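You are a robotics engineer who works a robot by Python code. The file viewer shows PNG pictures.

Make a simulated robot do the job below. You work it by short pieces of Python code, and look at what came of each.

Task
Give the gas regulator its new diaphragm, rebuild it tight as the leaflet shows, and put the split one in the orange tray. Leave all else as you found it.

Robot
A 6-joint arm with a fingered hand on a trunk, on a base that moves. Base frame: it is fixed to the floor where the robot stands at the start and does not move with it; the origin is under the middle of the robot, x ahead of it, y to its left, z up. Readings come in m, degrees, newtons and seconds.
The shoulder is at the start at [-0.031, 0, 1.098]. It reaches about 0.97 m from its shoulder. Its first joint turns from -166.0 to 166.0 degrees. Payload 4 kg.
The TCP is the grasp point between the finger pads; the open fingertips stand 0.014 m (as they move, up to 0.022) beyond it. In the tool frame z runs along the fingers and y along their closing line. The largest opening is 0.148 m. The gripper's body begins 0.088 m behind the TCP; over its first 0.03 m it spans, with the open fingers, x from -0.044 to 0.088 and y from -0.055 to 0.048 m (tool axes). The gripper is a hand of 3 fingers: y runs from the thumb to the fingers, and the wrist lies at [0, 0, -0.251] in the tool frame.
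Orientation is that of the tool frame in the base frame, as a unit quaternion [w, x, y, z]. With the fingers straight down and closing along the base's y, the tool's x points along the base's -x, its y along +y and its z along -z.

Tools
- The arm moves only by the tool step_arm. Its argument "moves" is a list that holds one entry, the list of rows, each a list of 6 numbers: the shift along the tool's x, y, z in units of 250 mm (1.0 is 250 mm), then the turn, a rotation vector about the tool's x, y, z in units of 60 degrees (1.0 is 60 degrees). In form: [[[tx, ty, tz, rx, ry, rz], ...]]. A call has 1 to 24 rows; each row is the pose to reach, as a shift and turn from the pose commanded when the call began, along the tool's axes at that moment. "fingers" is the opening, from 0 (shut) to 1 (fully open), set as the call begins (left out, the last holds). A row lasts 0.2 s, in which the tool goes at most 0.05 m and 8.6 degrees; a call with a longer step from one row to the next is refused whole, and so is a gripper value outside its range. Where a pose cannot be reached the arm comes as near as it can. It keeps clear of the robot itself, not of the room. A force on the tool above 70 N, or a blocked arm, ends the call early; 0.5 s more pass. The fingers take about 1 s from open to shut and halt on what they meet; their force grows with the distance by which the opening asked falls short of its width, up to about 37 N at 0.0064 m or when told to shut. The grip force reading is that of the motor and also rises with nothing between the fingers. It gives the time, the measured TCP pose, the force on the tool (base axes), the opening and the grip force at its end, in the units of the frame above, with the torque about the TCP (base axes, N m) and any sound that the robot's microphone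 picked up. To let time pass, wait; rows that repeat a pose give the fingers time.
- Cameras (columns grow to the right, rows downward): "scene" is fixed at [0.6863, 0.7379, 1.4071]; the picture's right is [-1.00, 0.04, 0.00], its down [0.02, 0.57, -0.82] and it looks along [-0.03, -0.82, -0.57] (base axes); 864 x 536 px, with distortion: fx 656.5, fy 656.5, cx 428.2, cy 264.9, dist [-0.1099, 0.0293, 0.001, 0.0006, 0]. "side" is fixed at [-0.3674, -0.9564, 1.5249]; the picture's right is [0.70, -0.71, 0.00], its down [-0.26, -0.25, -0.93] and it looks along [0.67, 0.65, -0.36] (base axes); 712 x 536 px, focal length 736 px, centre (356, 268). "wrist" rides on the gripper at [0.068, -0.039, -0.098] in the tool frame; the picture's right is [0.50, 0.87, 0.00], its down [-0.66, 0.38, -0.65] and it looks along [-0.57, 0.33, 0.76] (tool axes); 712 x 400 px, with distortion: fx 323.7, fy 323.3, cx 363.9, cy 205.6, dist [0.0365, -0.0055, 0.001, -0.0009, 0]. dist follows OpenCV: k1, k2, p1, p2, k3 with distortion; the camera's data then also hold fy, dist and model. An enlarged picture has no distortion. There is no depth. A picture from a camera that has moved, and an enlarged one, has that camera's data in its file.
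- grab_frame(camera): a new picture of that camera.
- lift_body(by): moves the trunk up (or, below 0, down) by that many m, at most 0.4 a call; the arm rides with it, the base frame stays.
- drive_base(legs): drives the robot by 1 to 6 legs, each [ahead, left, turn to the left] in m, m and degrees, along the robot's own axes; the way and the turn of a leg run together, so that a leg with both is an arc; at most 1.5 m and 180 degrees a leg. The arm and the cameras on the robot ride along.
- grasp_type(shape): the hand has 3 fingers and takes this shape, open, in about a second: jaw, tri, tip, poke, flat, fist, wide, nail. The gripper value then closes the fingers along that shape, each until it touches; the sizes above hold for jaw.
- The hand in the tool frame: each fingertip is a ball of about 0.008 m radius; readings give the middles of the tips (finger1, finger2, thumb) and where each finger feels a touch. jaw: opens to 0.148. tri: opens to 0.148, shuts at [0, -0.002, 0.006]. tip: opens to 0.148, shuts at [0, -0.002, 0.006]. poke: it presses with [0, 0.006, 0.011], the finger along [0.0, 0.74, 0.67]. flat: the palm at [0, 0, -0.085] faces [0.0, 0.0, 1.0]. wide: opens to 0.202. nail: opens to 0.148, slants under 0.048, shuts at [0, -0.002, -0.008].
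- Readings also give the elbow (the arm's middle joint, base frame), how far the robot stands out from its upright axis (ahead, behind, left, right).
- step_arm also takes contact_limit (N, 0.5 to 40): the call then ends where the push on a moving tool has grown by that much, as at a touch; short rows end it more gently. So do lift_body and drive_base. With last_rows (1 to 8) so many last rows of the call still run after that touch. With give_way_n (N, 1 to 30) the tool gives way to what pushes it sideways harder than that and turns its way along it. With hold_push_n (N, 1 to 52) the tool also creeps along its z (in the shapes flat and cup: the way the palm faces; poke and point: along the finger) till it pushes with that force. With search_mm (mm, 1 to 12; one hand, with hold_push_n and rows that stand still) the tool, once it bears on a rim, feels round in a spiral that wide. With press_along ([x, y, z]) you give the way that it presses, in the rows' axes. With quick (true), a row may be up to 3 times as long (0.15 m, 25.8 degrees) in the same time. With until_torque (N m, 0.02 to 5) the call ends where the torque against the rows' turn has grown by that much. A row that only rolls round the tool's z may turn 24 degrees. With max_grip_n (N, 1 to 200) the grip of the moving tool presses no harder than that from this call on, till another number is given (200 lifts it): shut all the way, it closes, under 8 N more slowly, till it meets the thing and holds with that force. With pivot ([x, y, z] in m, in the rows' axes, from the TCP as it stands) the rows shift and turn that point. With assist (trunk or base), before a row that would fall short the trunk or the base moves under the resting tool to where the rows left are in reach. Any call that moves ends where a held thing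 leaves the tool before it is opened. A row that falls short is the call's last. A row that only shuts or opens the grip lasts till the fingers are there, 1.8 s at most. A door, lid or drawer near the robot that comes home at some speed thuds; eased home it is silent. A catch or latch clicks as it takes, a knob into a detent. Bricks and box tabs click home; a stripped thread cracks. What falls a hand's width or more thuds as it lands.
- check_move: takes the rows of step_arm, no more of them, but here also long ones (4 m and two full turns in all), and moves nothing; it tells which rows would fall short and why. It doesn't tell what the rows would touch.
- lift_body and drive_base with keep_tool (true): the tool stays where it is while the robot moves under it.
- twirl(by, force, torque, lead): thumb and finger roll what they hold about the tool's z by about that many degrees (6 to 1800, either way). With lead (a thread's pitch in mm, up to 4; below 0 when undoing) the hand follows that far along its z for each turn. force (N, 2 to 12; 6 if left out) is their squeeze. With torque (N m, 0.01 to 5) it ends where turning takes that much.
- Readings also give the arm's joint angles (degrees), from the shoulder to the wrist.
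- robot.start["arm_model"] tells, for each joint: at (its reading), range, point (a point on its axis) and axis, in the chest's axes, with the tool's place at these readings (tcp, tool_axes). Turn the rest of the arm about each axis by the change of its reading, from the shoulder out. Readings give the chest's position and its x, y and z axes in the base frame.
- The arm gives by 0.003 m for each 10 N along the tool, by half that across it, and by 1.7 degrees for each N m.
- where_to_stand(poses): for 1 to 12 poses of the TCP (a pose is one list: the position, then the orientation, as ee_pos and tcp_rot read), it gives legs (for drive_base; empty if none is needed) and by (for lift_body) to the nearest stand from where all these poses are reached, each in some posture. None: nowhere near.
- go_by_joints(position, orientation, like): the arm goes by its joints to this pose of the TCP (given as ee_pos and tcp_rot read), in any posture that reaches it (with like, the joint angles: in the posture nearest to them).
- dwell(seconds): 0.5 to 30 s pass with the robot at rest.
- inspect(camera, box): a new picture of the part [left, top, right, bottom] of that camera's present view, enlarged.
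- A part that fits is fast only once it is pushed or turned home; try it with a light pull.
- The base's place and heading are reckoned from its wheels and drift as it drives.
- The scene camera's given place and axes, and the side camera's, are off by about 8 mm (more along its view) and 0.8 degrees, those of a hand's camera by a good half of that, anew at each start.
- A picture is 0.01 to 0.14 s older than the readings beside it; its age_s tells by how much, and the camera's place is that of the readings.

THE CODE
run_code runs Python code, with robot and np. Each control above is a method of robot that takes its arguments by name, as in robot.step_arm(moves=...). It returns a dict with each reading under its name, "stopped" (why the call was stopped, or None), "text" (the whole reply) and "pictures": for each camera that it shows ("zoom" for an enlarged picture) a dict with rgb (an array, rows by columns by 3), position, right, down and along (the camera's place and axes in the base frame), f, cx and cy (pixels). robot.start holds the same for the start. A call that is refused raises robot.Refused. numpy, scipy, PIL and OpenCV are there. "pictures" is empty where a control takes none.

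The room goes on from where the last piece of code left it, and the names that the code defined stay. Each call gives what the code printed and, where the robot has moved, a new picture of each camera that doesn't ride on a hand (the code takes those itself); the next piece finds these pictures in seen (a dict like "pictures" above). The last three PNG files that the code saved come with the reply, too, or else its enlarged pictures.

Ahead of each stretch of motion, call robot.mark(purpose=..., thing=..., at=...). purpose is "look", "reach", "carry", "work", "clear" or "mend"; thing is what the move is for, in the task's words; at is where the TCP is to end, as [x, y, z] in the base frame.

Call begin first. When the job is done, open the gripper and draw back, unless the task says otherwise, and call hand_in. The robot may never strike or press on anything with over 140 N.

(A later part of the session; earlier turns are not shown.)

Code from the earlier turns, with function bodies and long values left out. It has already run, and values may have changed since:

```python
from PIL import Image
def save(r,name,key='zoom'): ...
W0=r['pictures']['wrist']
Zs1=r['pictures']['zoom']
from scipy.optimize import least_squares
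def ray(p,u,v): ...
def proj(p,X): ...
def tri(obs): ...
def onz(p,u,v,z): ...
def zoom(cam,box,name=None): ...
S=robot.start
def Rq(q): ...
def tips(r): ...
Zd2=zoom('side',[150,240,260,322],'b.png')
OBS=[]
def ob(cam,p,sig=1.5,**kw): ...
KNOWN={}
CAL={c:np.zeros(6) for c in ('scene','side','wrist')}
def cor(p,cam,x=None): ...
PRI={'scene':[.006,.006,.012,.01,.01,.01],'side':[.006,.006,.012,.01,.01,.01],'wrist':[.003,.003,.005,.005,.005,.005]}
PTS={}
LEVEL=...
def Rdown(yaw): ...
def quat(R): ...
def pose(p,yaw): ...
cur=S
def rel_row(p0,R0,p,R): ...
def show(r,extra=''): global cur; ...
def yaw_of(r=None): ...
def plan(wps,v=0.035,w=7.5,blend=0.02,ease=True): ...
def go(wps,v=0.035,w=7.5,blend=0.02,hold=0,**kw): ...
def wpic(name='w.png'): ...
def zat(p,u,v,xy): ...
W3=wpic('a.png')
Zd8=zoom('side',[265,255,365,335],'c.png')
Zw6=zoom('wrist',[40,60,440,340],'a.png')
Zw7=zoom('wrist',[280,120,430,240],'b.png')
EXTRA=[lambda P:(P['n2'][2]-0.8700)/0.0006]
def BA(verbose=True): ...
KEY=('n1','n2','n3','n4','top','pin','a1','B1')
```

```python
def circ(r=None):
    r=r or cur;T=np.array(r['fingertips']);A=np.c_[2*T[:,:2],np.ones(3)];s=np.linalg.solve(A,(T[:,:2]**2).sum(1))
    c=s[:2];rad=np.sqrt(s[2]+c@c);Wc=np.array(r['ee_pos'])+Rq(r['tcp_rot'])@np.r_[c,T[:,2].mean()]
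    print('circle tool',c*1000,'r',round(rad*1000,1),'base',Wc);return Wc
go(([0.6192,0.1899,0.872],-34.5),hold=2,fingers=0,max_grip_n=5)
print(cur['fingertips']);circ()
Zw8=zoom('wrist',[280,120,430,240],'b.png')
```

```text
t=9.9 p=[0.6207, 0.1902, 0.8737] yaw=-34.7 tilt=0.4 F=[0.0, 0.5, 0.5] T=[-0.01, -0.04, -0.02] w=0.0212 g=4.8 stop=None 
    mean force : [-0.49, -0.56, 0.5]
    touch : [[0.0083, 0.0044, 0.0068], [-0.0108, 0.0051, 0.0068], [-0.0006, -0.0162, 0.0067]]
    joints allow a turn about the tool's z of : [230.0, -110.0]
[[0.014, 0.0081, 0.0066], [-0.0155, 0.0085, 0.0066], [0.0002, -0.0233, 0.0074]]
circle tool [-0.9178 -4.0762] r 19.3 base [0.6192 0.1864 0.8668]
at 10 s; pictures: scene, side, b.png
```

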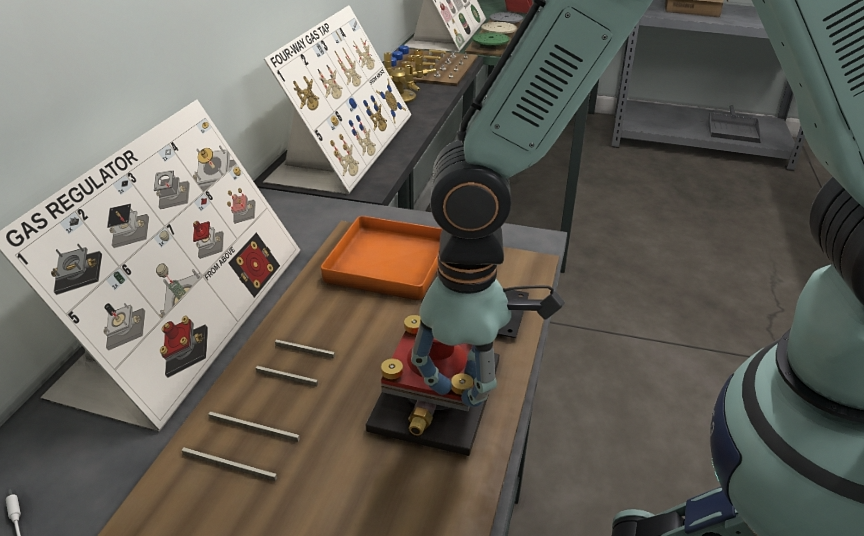

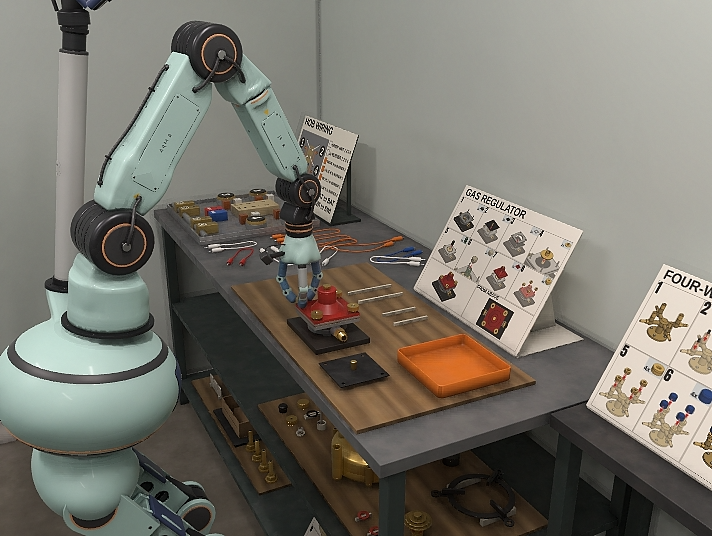

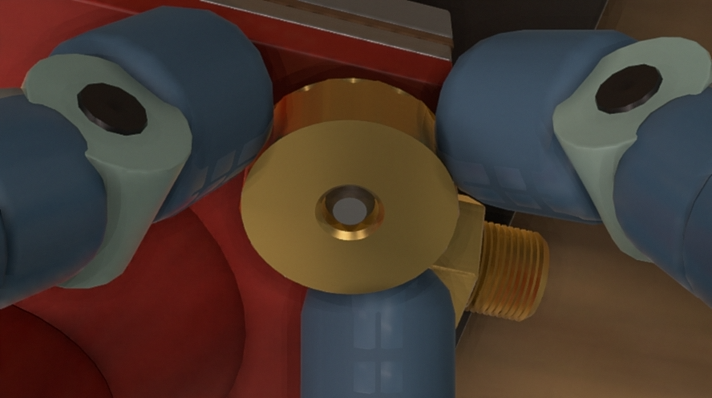

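```python
ob('wrist',Zw8,2,n2=(350,212))
EXTRA.append(lambda P:(P['n2'][:2]-[0.6192,0.1864])/0.0004)
BA(KEY)
go(([0.6192,0.1864,0.872],-34.5),hold=1,fingers=0.034/0.148)
ZdA=zoom('side',[275,275,345,325])
robot.mark(purpose='work',thing='nut',at=[0.6192,0.1864,0.873])
r=robot.twirl(by=-360,force=8,torque=1.5,lead=-1.0);show(r);print(r['text'])
Zw9=zoom('wrist',[280,120,430,240],'a.png')
Zs9=zoom('scene',[420,345,510,410],'b.png');Zd9=zoom('side',[265,255,365,335],'c.png')
```

```text
B1 [ 0.4184 -0.1792  0.789 ] [2.2 2.7 1.4]
a1 [0.8339 0.2539 0.7981] [1.6 1.2 1.1]
n1 [0.6999 0.1574 0.8699] [0.7 0.7 0.7]
n2 [0.6192 0.1866 0.87  ] [0.4 0.4 0.6]
n3 [0.5901 0.1058 0.87  ] [0.6 0.7 0.7]
n4 [0.6707 0.0771 0.8699] [0.8 0.9 0.7]
pin [ 0.5595 -0.0332  0.8179] [1.1 1.4 0.9]
top [0.6446 0.1308 0.9082] [0.6 0.6 0.8]
rms 0.4853211829231423 [] [np.float64(-0.0), array([0. , 0.5])]
scene [ -0.5258 -12.8463  10.7116] [-0.1325  0.4513  0.1853]
side [-11.7182   3.9677   1.4393] [-0.0372  0.2545  0.0355]
wrist [-1.3433  1.1399  0.8703] [0.1024 0.2437 0.07  ]
t=10.8 p=[0.6174, 0.1863, 0.8705] yaw=-34.2 tilt=0.2 F=[0.2, -0.7, -0.2] T=[-0.05, 0.02, 0.01] w=0.0332 g=0.1 stop=None 
    joints allow a turn about the tool's z of : [230.0, -110.0]
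t=61.2 p=[0.6191, 0.1728, 0.8822] yaw=-127.1 tilt=2.4 F=[2.3, 0.0, 0.4] T=[0.0, -0.04, -0.04] w=0.0445 g=7.6 stop=the grip shut on nothing 
    mean force : [1.44, -0.6, -0.11]
    touch : [[0.0129, 0.0012, 0.0139], [-0.0096, -0.0007, 0.0139], None]
    fingers rolled : -90.0
    strokes : 2
time: 61.2
ee_pos: [0.6191, 0.1728, 0.8822]
tcp_rot: [-0.016, 0.895, 0.445, -0.014]
wrist_force: [2.3, 0.0, 0.4]
mean force: [1.44, -0.6, -0.11]
torque: [0.0, -0.04, -0.04]
width: 0.0445
grip_force: 7.6
shape: tip
fingertips: [[0.0126, 0.0055, 0.0049], [-0.0084, 0.0029, 0.0061], [0.0003, -0.0479, 0.0058]]
touch: [[0.0129, 0.0012, 0.0139], [-0.0096, -0.0007, 0.0139], -]
joint angles: [-9.1, 18.7, 0.0, 122.1, -1.7, 32.8, 27.9]
elbow: [0.4242, 0.2009, 1.4116]
trunk travel left (down, up): [-0.25, 0.067]
robot x, y, heading: [0.2475, 0.2403, -19.5]
stands out: [0.432, 0.293, 0.349, 0.26]
chest position: [0.1929, 0.2573, 1.1031]
chest axes: [[0.931, -0.3308, -0.1543], [0.3348, 0.9423, 0.0], [0.1454, -0.0517, 0.988]]
fingers rolled: -90.0
strokes: 2
stopped: the grip shut on nothing
at 63 s; pictures: scene, side, a.png, b.png, c.png
```

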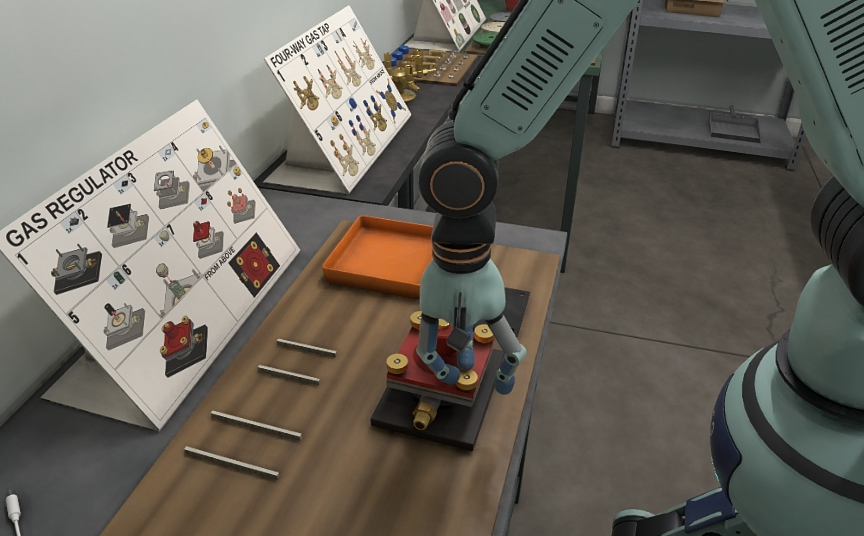

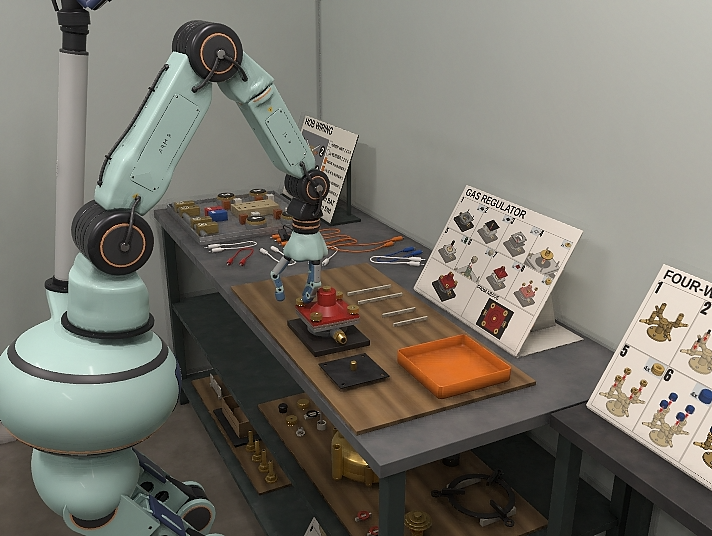

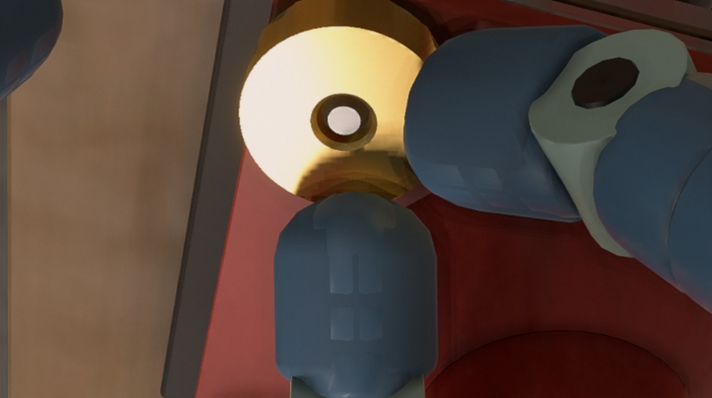

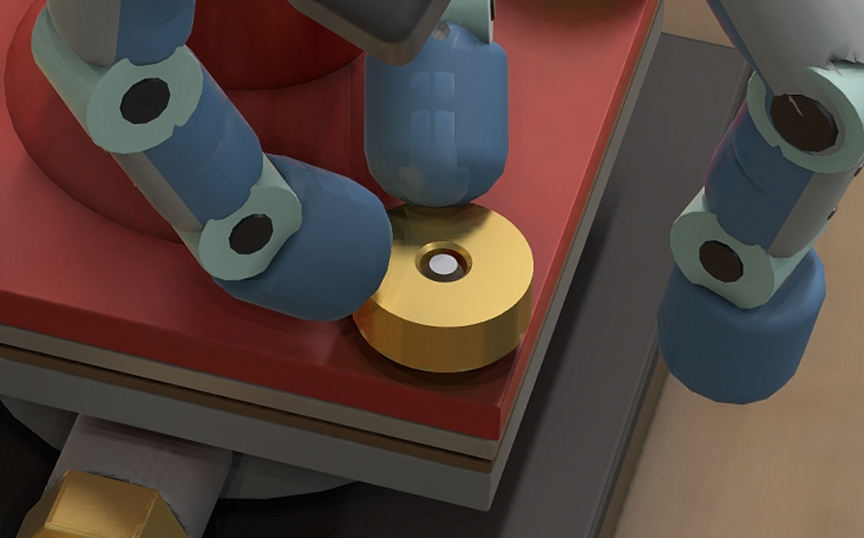

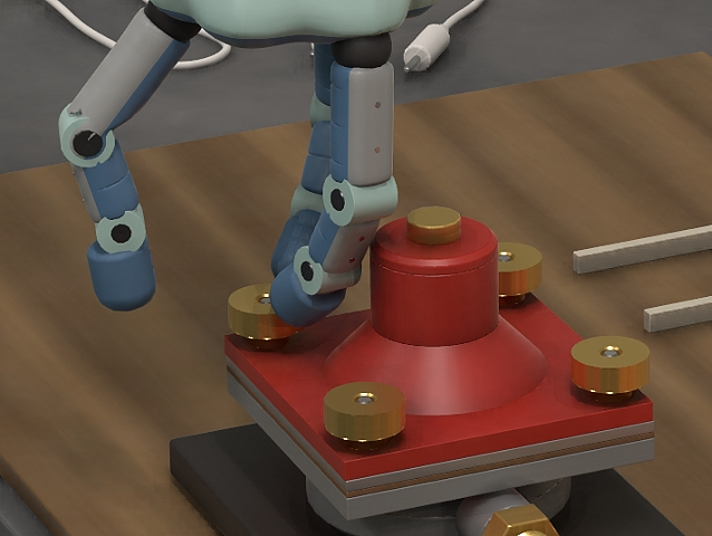

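```python
import time
Zs3b=zoom('scene',[165,325,365,495],'a.png')
Zd5b=zoom('side',[335,315,550,445],'b.png')
Zs1b=zoom('scene',[365,310,505,440],'c.png')
Zd1b=zoom('side',[280,275,380,360])
print(robot.check_move(moves=[[[0,0,0,0,0,0]]])['text'], tips(cur))
```

```text
every row is in reach
fingertips at the last pose, as now bent (base frame): [[0.63, 0.181, 0.877], [0.614, 0.166, 0.878], [0.577, 0.205, 0.88]] [[0.6309 0.1796 0.8769]
 [0.6161 0.1645 0.8761]
 [0.5809 0.202  0.8784]]
at 67 s; pictures: scene, side, a.png, b.png, c.png
```

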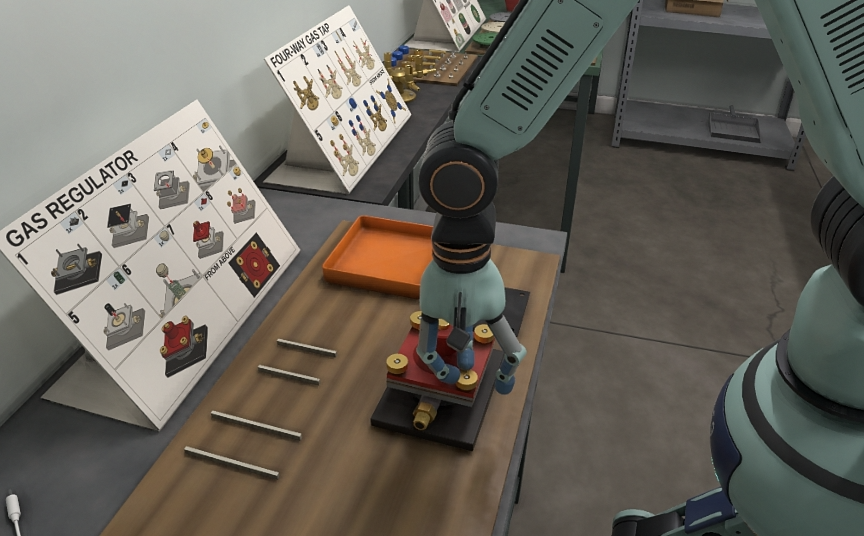

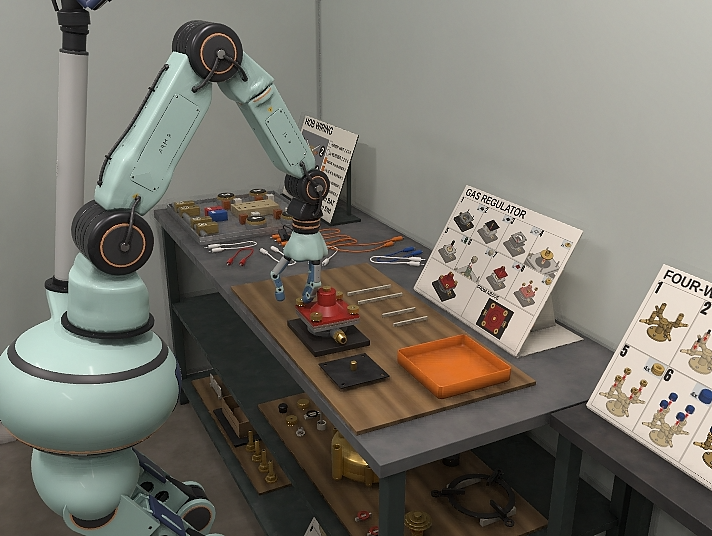

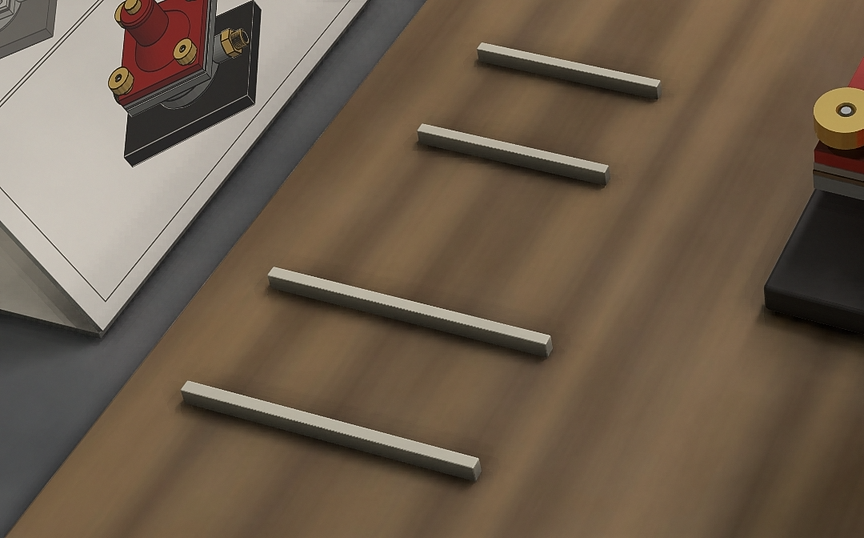

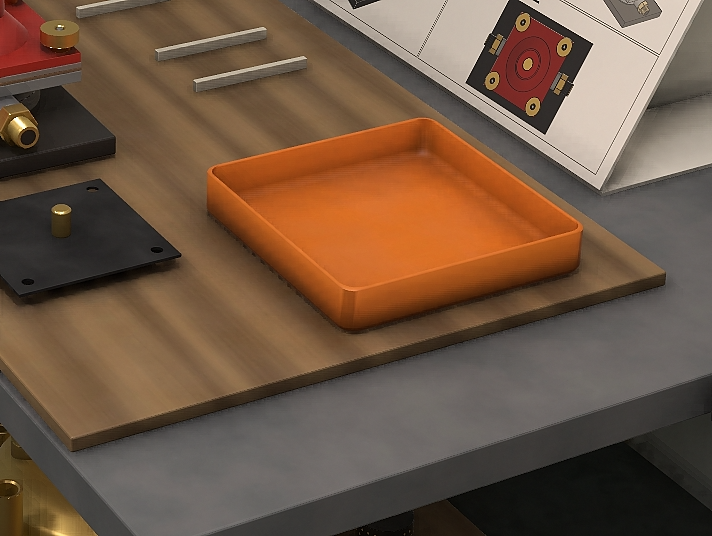

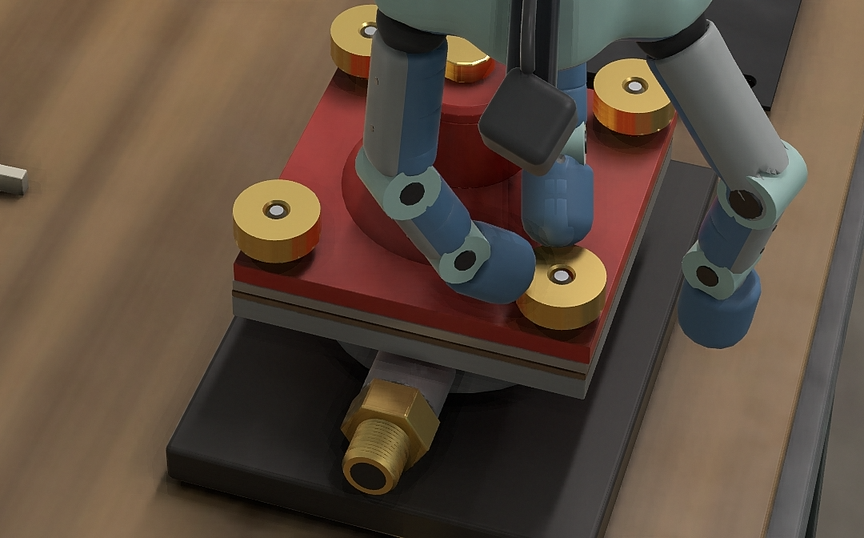

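```python
def intool(X,p,q): return Rq(q).T@(X-np.array(p))
def fing(X,ang):
    a=np.radians(ang);return np.array([X[0]*np.cos(a)+X[1]*np.sin(a),-X[0]*np.sin(a)+X[1]*np.cos(a),X[2]])*1000
# state at t=8.8 (tip, r=27.8)
p8=[0.6213,0.1897,0.8698];q8=quat(Rdown(-34.6))
for nm,a,b in (('PIP',(561,179),(102,158)),('DIP',(473,132),(137,251))):
    X,e=tri([(cor(W3,'wrist'),*a),(cor(Zd8,'side'),*b)]);print('tip28',nm,fing(intool(X,p8,q8),30),e)
# open jaw at start
for nm,a,b in (('PIP',(646,173),(161,196)),('DIP',(615,82),(128,308))):
    X,e=tri([(cor(W0,'wrist'),*a),(cor(Zd2,'side'),*b)]);print('open',nm,fing(intool(X,S['ee_pos'],S['tcp_rot']),30),e)
def wplane(p,u,v,ang,off,pp,qq):
    o,d=ray(cor(p,'wrist'),u,v);o=fing(intool(o,pp,qq),ang);d=fing(Rq(qq).T@d,ang);return o+d*(off-o[1])/d[1]
for off in (-10,-11,-12):
    print(off,wplane(W0,646,173,30,off,S['ee_pos'],S['tcp_rot']),wplane(W0,615,82,30,off,S['ee_pos'],S['tcp_rot']),wplane(W3,561,179,30,off,p8,q8),wplane(W3,473,132,30,off,p8,q8))
ob('scene',Zs1b,n1b=(276,210),n2b=(563,275),n3b=(635,86),n4b=(369,32))
Image.fromarray(Zd1b['rgb']).save('a.png');wp=wpic('b.png')
```

```text
tip28 PIP [ 53.8293  -8.212  -41.4448] [0.0001, 0.0001]
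tip28 DIP [42.653  -7.8351 -9.3424] [0.0, 0.0]
open PIP [ 67.1299  -5.8216 -44.7236] [0.0005, 0.0005]
open DIP [ 78.5051  -6.6173 -12.9711] [0.0002, 0.0002]
-10 [ 65.3526 -10.     -48.9075] [ 76.3396 -10.     -18.0433] [ 53.2324 -10.     -43.3021] [ 42.45   -10.     -12.6986]
-11 [ 64.8595 -11.     -49.7957] [ 75.6516 -11.     -19.4791] [ 52.9537 -11.     -44.2948] [ 42.3642 -11.     -14.2388]
-12 [ 64.3665 -12.     -50.6839] [ 74.9636 -12.     -20.915 ] [ 52.675  -12.     -45.2876] [ 42.2784 -12.     -15.779 ]
at 69 s; pictures: a.png, b.png
```

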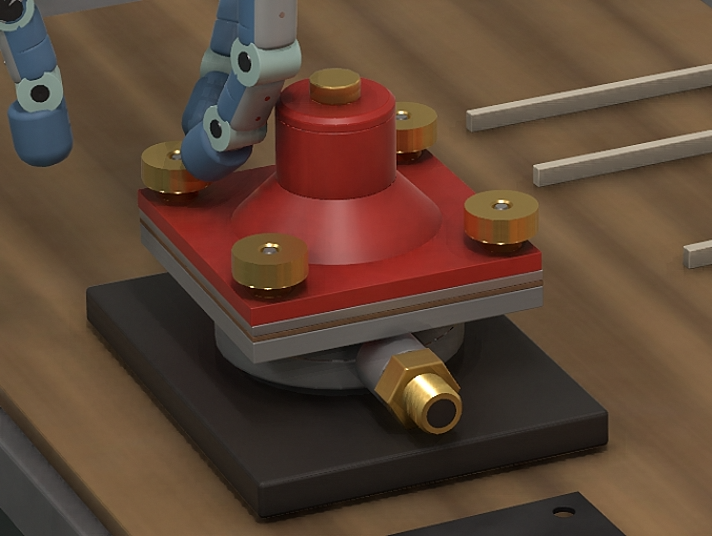

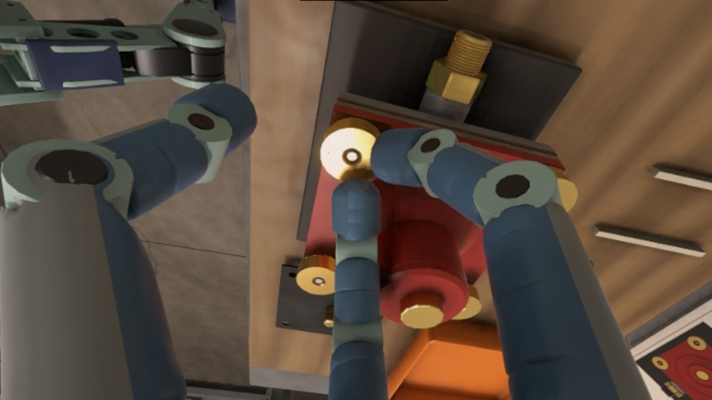

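```python
ob('side',Zd1b,n3b=(269,249),n4b=(501,206),n1b=(403,116),topb=(335,79))
Zw10=zoom('wrist',[270,100,510,340],'a.png')
ob('wrist',Zw9,2,n2b=(344,120))
LEVEL.append(['n1b','n2b','n3b','n4b','n1'])
ob('scene',Zs9,2,n2b=(443,263))
BA(('n1b','n2b','n3b','n4b','n2'))
print(proj(cor(Zw10,'wrist'),[PTS['n2b'],PTS['n3b']]))
# rim of the nuts in the scene zoom: centre of top ellipse vs stud
Image.fromarray(Zs1b['rgb'][170:340,220:620]).resize((1200,510),Image.LANCZOS).save('b.png')
Image.fromarray(Zs1['rgb'][188:358,200:600]).resize((1200,510),Image.LANCZOS).save('c.png')
```

```text
n1b [0.6942 0.1505 0.8697] [0.7 0.7 0.7]
n2 [0.6197 0.1877 0.87  ] [0.3 0.4 0.6]
n2b [0.6139 0.1817 0.8699] [0.3 0.5 0.8]
n3b [0.5834 0.1014 0.8697] [0.7 0.8 0.7]
n4b [0.6638 0.0712 0.8696] [0.8 0.9 0.7]
rms 0.4856275740880377 [('n2', 'wrist', array([-2.4, -0.9]))] [np.float64(0.0), array([1.3, 3.3])]
scene [ -0.4326 -11.4943   9.0607] [-0.098   0.4102  0.2354]
side [-13.7717   1.8595   2.5302] [-0.0897  0.3063  0.0093]
wrist [-0.1206  1.3752  1.8078] [0.0435 0.227  0.0434]
[[293.2675  93.8394]
 [238.0451 301.8704]]
at 71 s; pictures: a.png, b.png, c.png
```

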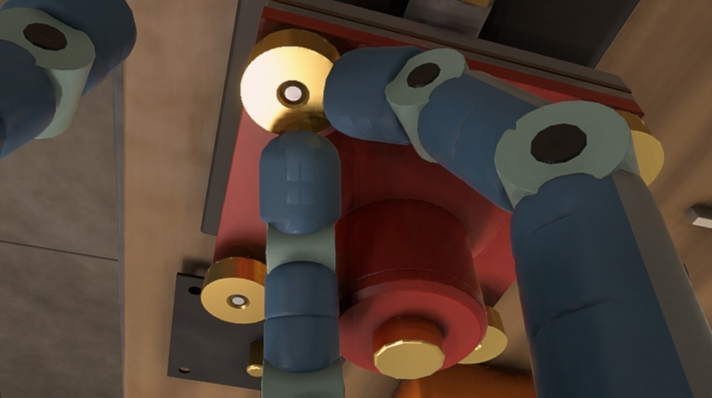

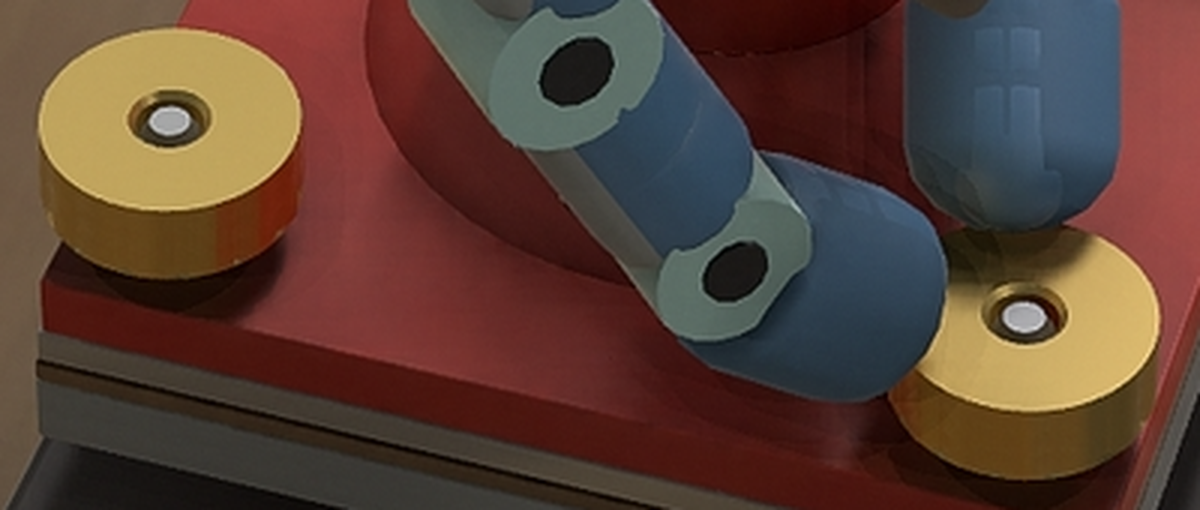

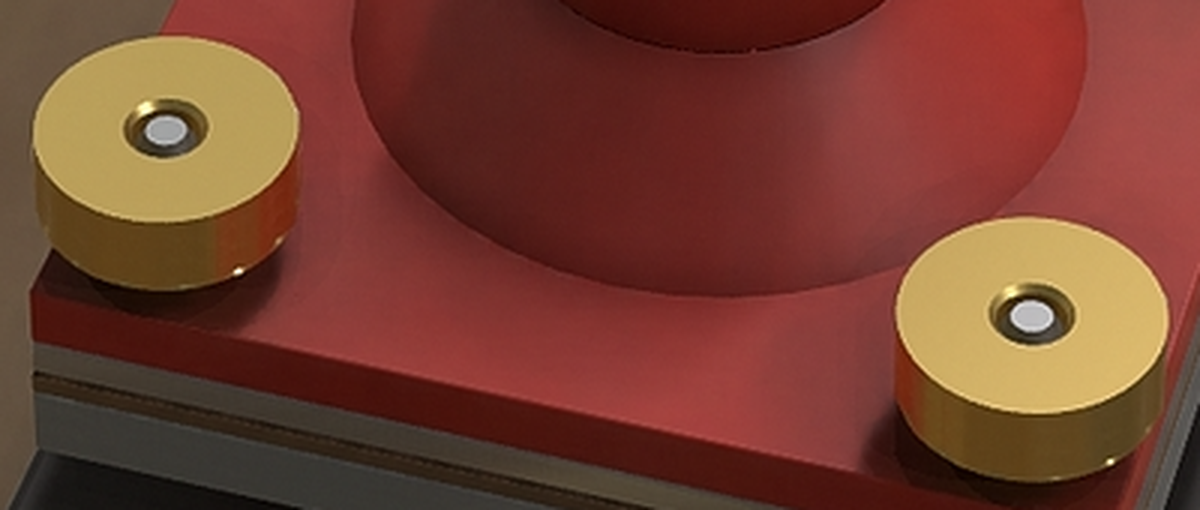

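```python
ob('wrist',Zw10,n2b=(293,93),n3b=(238,300),topb=(410,357))
robot.mark(purpose='mend',thing='nut',at=[0.614,0.182,0.925])
go([([0.616,0.178,0.895],-129),([0.614,0.1817,0.93],-150)],v=0.012,blend=0.008)
show(robot.grasp_type(shape='jaw'))
go(([0.614,0.1817,0.905],-155.5),v=0.006,hold=3,fingers=0.034/0.148)
print(cur['fingertips'])
W4=wpic('a.png');Zs11=zoom('scene',[400,290,540,400],'b.png');Zd11=zoom('side',[260,235,380,335],'c.png')
```

```text
t=72.8 p=[0.6131, 0.1824, 0.9316] yaw=-149.6 tilt=0.3 F=[1.2, -0.1, -0.2] T=[0.02, 0.01, 0.03] w=0.0225 g=0.1 stop=None 
    joints allow a turn about the tool's z of : [120.0, -220.0]
t=73.8 p=[0.6131, 0.1823, 0.9317] yaw=-149.6 tilt=0.3 F=[-0.4, -0.7, 0.4] T=[-0.02, -0.02, -0.02] w=0.1363 g=0.1 stop=None 
t=76.3 p=[0.6139, 0.1828, 0.9049] yaw=-155.5 tilt=0.1 F=[-0.3, 0.0, 0.1] T=[0.0, 0.0, -0.01] w=0.0383 g=1.3 stop=None 
    mean force : [-0.01, -0.13, 0.05]
    joints allow a turn about the tool's z of : [110.0, -230.0]
[[0.0181, 0.0104, 0.005], [-0.0185, 0.0117, 0.0041], [0.0002, -0.0274, 0.005]]
at 76 s; pictures: scene, side, a.png, b.png, c.png
```

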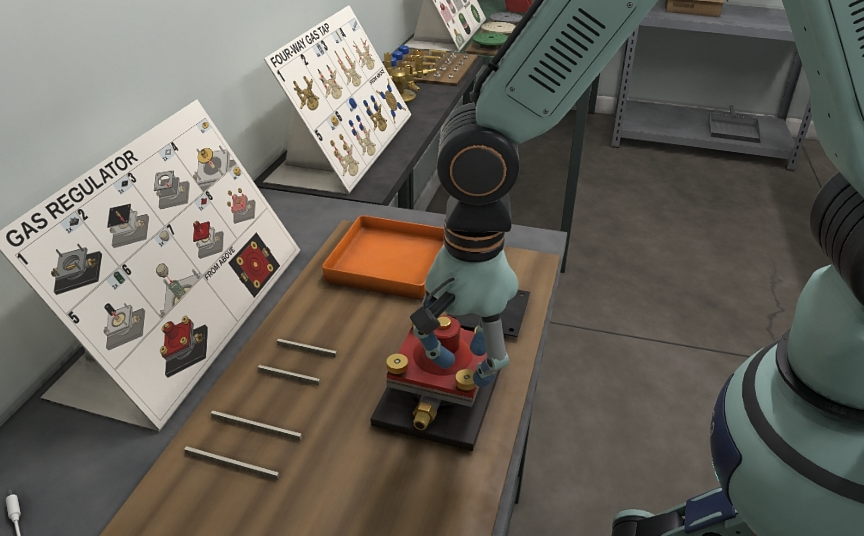

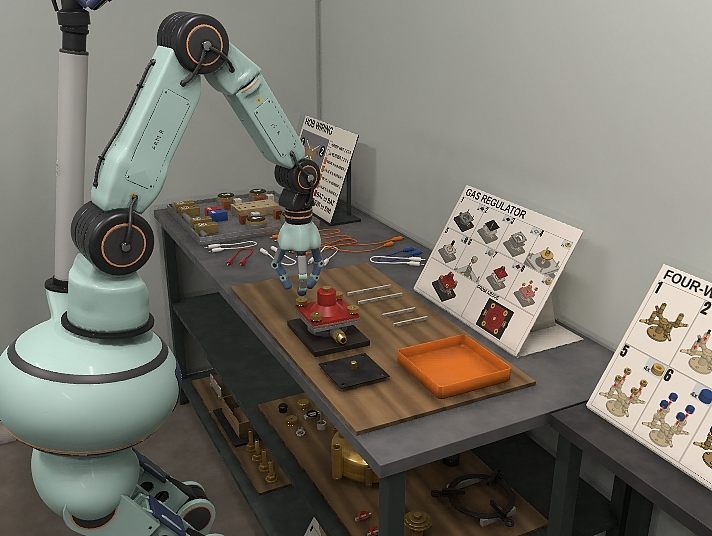

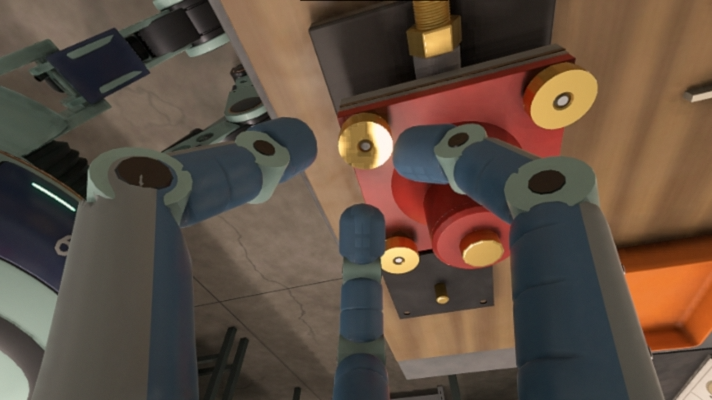

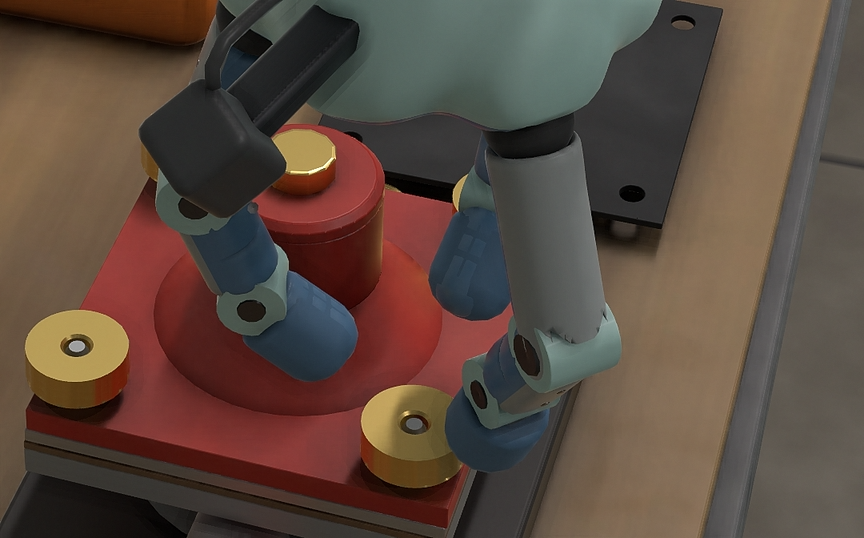

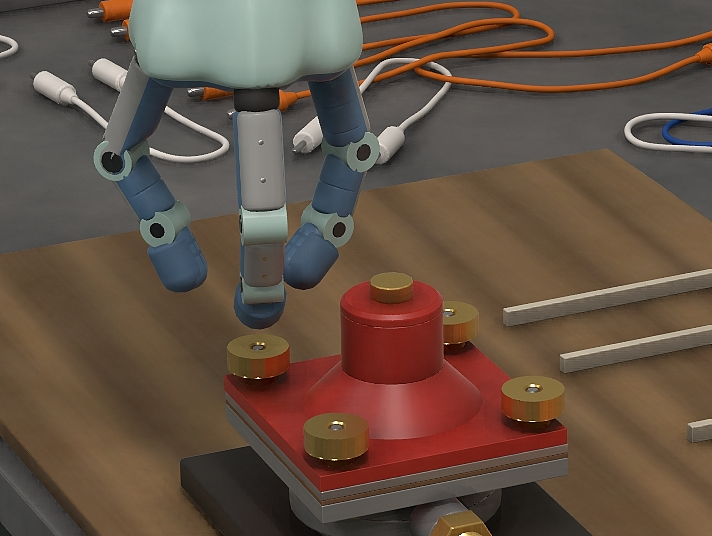

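```python
Zw11=zoom('wrist',[320,50,620,290])
print(proj(cor(W4,'wrist'),[PTS['n1b'],PTS['n2b'],PTS['n3b']]))
robot.mark(purpose='reach',thing='nut',at=[0.6137,0.1812,0.8725])
go([([0.6137,0.1812,0.890],-170),([0.6137,0.1812,0.8725],-180)],v=0.01,blend=0.003,hold=1,fingers=0.036/0.148)
print(cur['fingertips'])
Zw12=zoom('wrist',[180,100,580,330],'a.png')
r=robot.step_arm(moves=[[[0]*6]],fingers=0,max_grip_n=10);show(r);print(r['fingertips']);circ()
Zw13=zoom('wrist',[180,100,580,330],'b.png')
```

```text
[[561.0432 102.633 ]
 [363.8276 147.5952]
 [397.6283 261.2238]]
t=77.7 p=[0.6157, 0.1796, 0.8717] yaw=-179.9 tilt=0.2 F=[0.5, -0.5, -0.5] T=[-0.01, 0.02, 0.0] w=0.0347 g=0.1 stop=None 
    joints allow a turn about the tool's z of : [90.0, -250.0]
[[0.0218, 0.0125, 0.006], [-0.0221, 0.0127, 0.0062], [0.0002, -0.0258, 0.0059]]
t=78.8 p=[0.6155, 0.1801, 0.8716] yaw=-179.8 tilt=0.2 F=[0.0, 1.9, -0.1] T=[0.02, 0.03, -0.05] w=0.0194 g=9.9 stop=None 
    mean force : [0.06, 0.43, 0.18]
    touch : [[0.011, 0.0067, 0.0056], [-0.0109, 0.007, 0.006], [0.0, -0.013, 0.0061]]
    joints allow a turn about the tool's z of : [90.0, -250.0]
[[0.0153, 0.009, 0.0064], [-0.0151, 0.0087, 0.0061], [0.0, -0.0173, 0.0061]]
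circle tool [0.1854 0.1925] r 17.5 base [0.6157 0.1799 0.8654]
at 79 s; pictures: scene, side, a.png, b.png
```

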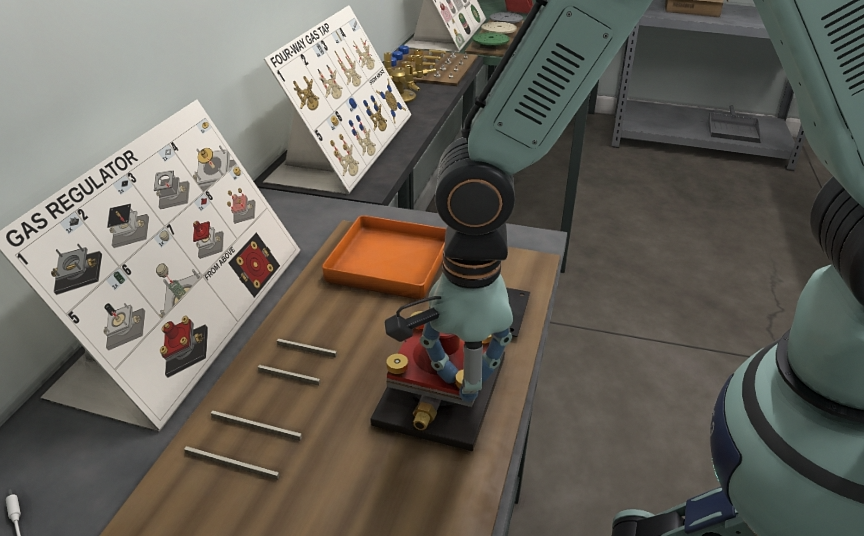

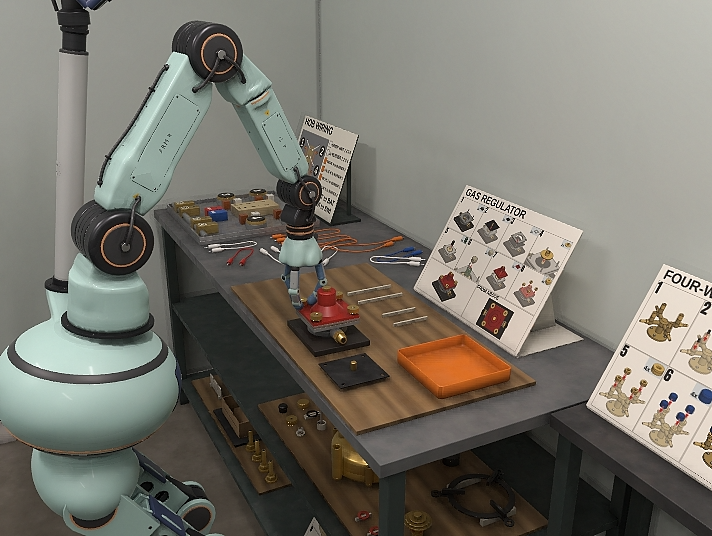

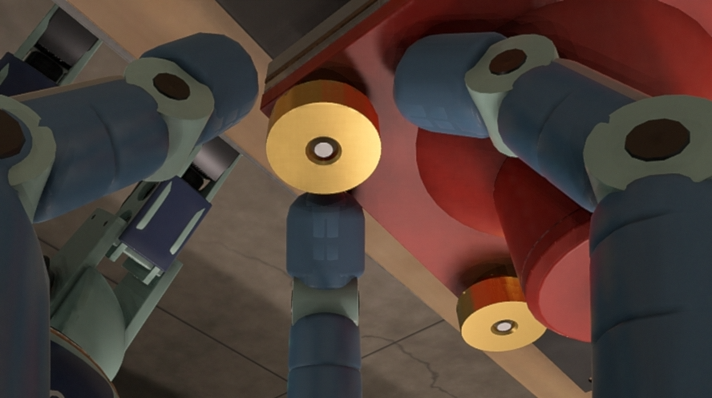

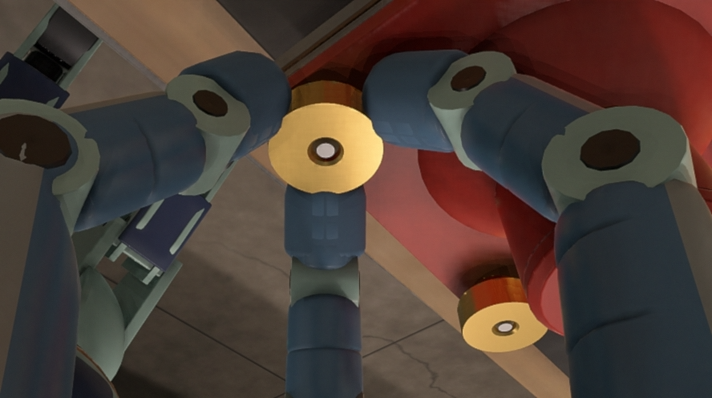

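```python
print(proj(cor(Zs11,'scene'),[PTS['n1b'],PTS['n2b']]),'seen (77,347),(413,424)')
print(proj(cor(Zd11,'side'),[PTS['n2b'],PTS['n3b'],PTS['n4b']]),'seen (258,347),(336,427),(533,389)')
print(proj(cor(Zw12,'wrist'),[PTS['n2b'],PTS['n3b']]),'seen (323,149),(504,326)')
print(proj(cor(Zw13,'wrist'),[PTS['n2b'],PTS['n3b']]),'seen (325,150),(505,327)')
print('W4 seen (562,101),(365,146),(399,260)')
print(robot.check_move(moves=[[[0,0,0,0,0,0]]])['text'], tips(cur))
robot.mark(purpose='work',thing='nut',at=[0.6155,0.180,0.872])
def roll(deg): return [0,0,0,0,0,-deg/60]   # deg>0: anticlockwise from above
r=robot.step_arm(moves=[[roll(8),roll(20),roll(35),roll(48)]],until_torque=0.3);show(r);print(r['fingertips']);circ()
Zw14=zoom('wrist',[180,100,580,330],'b.png')
```

```text
[[ 75.6059 345.4949]
 [414.6005 424.1298]] seen (77,347),(413,424)
[[257.4052 346.5643]
 [335.8123 425.8938]
 [533.0695 388.4273]] seen (258,347),(336,427),(533,389)
[[319.3141 155.5202]
 [501.0819 330.0867]] seen (323,149),(504,326)
[[321.2706 153.5187]
 [503.6087 330.1235]] seen (325,150),(505,327)
W4 seen (562,101),(365,146),(399,260)
every row is in reach
fingertips at the last pose, as now bent (base frame): [[0.629, 0.172, 0.866], [0.599, 0.172, 0.866], [0.614, 0.198, 0.866]] [[0.6308 0.1712 0.8651]
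 [0.6004 0.1713 0.8656]
 [0.6154 0.1974 0.8655]]
t=80.1 p=[0.6149, 0.1806, 0.8719] yaw=-131.8 tilt=0.3 F=[0.3, -0.4, 0.3] T=[0.0, 0.03, -0.04] w=0.0185 g=10.2 stop=None 
    touch : [[0.0108, 0.0068, 0.0044], [-0.0108, 0.0069, 0.0064], [-0.0007, -0.0121, 0.0063]]
    joints allow a turn about the tool's z of : [130.0, -210.0]
[[0.0145, 0.0092, 0.0054], [-0.0151, 0.0087, 0.0061], [0.0, -0.0173, 0.0061]]
circle tool [-0.1488 -0.0016] r 17.3 base [0.6148 0.1805 0.866 ]
at 80 s; pictures: scene, side, b.png
```

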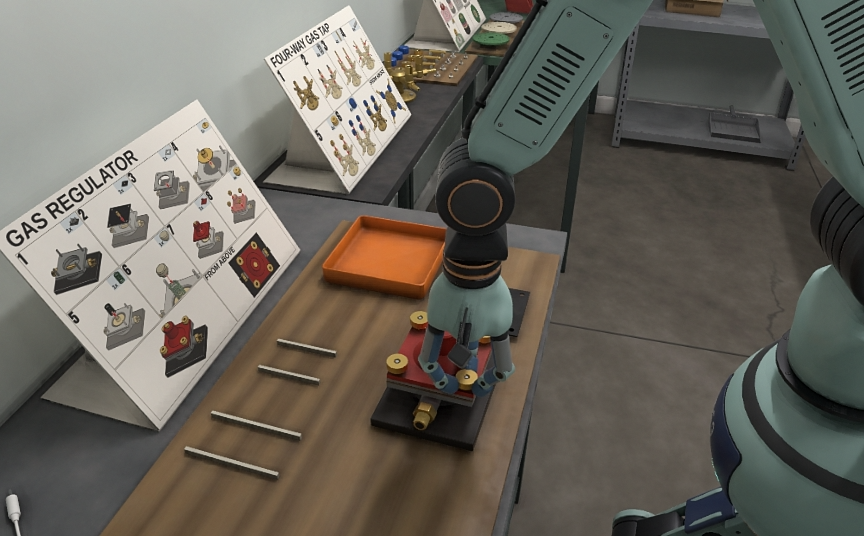

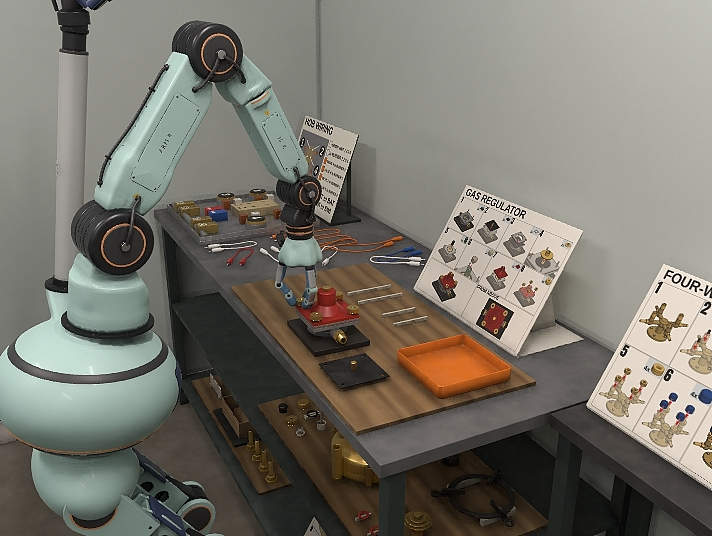

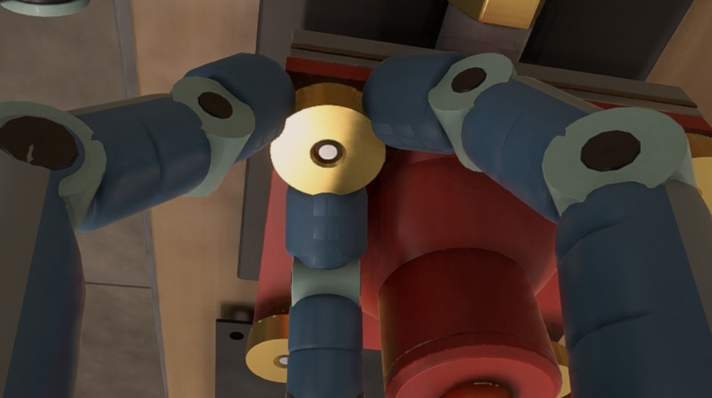

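```python
def brief(r):
    global cur;cur=r
    return f"t={r['time']} p={r['ee_pos']} yaw={yaw_of(r):.0f} F={r['wrist_force']} Tz={r['torque'][2]} w={r['width']} g={r['grip_force']} {r['stopped'] or ''} {r.get('sound','')}"
OPEN=0.031/0.148
def back(sg,amp=48,dz=0,op=None):
    rows=[[0]*6,roll(-sg*amp/2),roll(-sg*amp)]
    if dz: rows.append([0,0,-dz/0.25,0,0,sg*amp/60])
    return robot.step_arm(moves=[rows],fingers=op or OPEN)
def turn(sg,amp=48,grip=10,**kw):
    return robot.step_arm(moves=[[[0]*6,roll(sg*amp/2),roll(sg*amp)]],fingers=0,max_grip_n=grip,**kw)
ZdR0=zoom('side',[285,280,325,310]);ZsR0=zoom('scene',[440,360,500,400])
t0=time.time()
for i in range(7):
    r=back(1);s=brief(r)
    if i==0: print(s,r['fingertips'])
    if r['stopped']: print(s);break
    r=turn(1);print(brief(r))
    if r['stopped']: break
print(time.time()-t0)
Zw15=zoom('wrist',[180,100,580,330],'a.png')
ZsR1=zoom('scene',[440,360,500,400]);ZdR1=zoom('side',[285,280,325,310])
Image.fromarray(np.vstack([ZsR0['rgb'],ZsR1['rgb']])).save('b.png');Image.fromarray(np.hstack([ZdR0['rgb'],ZdR1['rgb']])).save('c.png')
```

```text
t=81.8 p=[0.6146, 0.18, 0.8711] yaw=180 F=[0.5, -0.2, -0.8] Tz=-0.01 w=0.0314 g=0.0   [[0.0204, 0.0115, 0.0058], [-0.0205, 0.0123, 0.0053], [-0.0003, -0.0224, 0.0064]]
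t=83.1 p=[0.6142, 0.1797, 0.8712] yaw=-132 F=[-0.6, -0.4, -0.2] Tz=-0.02 w=0.0228 g=6.6  
t=86.4 p=[0.6143, 0.1805, 0.8706] yaw=-132 F=[0.3, 0.9, 1.1] Tz=-0.04 w=0.0219 g=7.1  
t=89.7 p=[0.6132, 0.1806, 0.8718] yaw=-132 F=[-0.3, -2.7, -1.5] Tz=-0.05 w=0.0236 g=9.7  
t=92.9 p=[0.6145, 0.1812, 0.8716] yaw=-132 F=[-0.1, 1.4, 0.8] Tz=-0.04 w=0.0237 g=10.5  
t=96.2 p=[0.6137, 0.1806, 0.8717] yaw=-132 F=[0.8, -0.5, -0.4] Tz=-0.06 w=0.023 g=6.7  
t=99.6 p=[0.6144, 0.1809, 0.8722] yaw=-132 F=[-0.7, -0.2, 0.2] Tz=-0.06 w=0.0213 g=10.0  
t=103.0 p=[0.615, 0.1811, 0.8718] yaw=-132 F=[0.6, 0.3, 0.5] Tz=-0.03 w=0.0217 g=10.0  
80.51877498626709
at 103 s; pictures: scene, side, a.png, b.png, c.png
```

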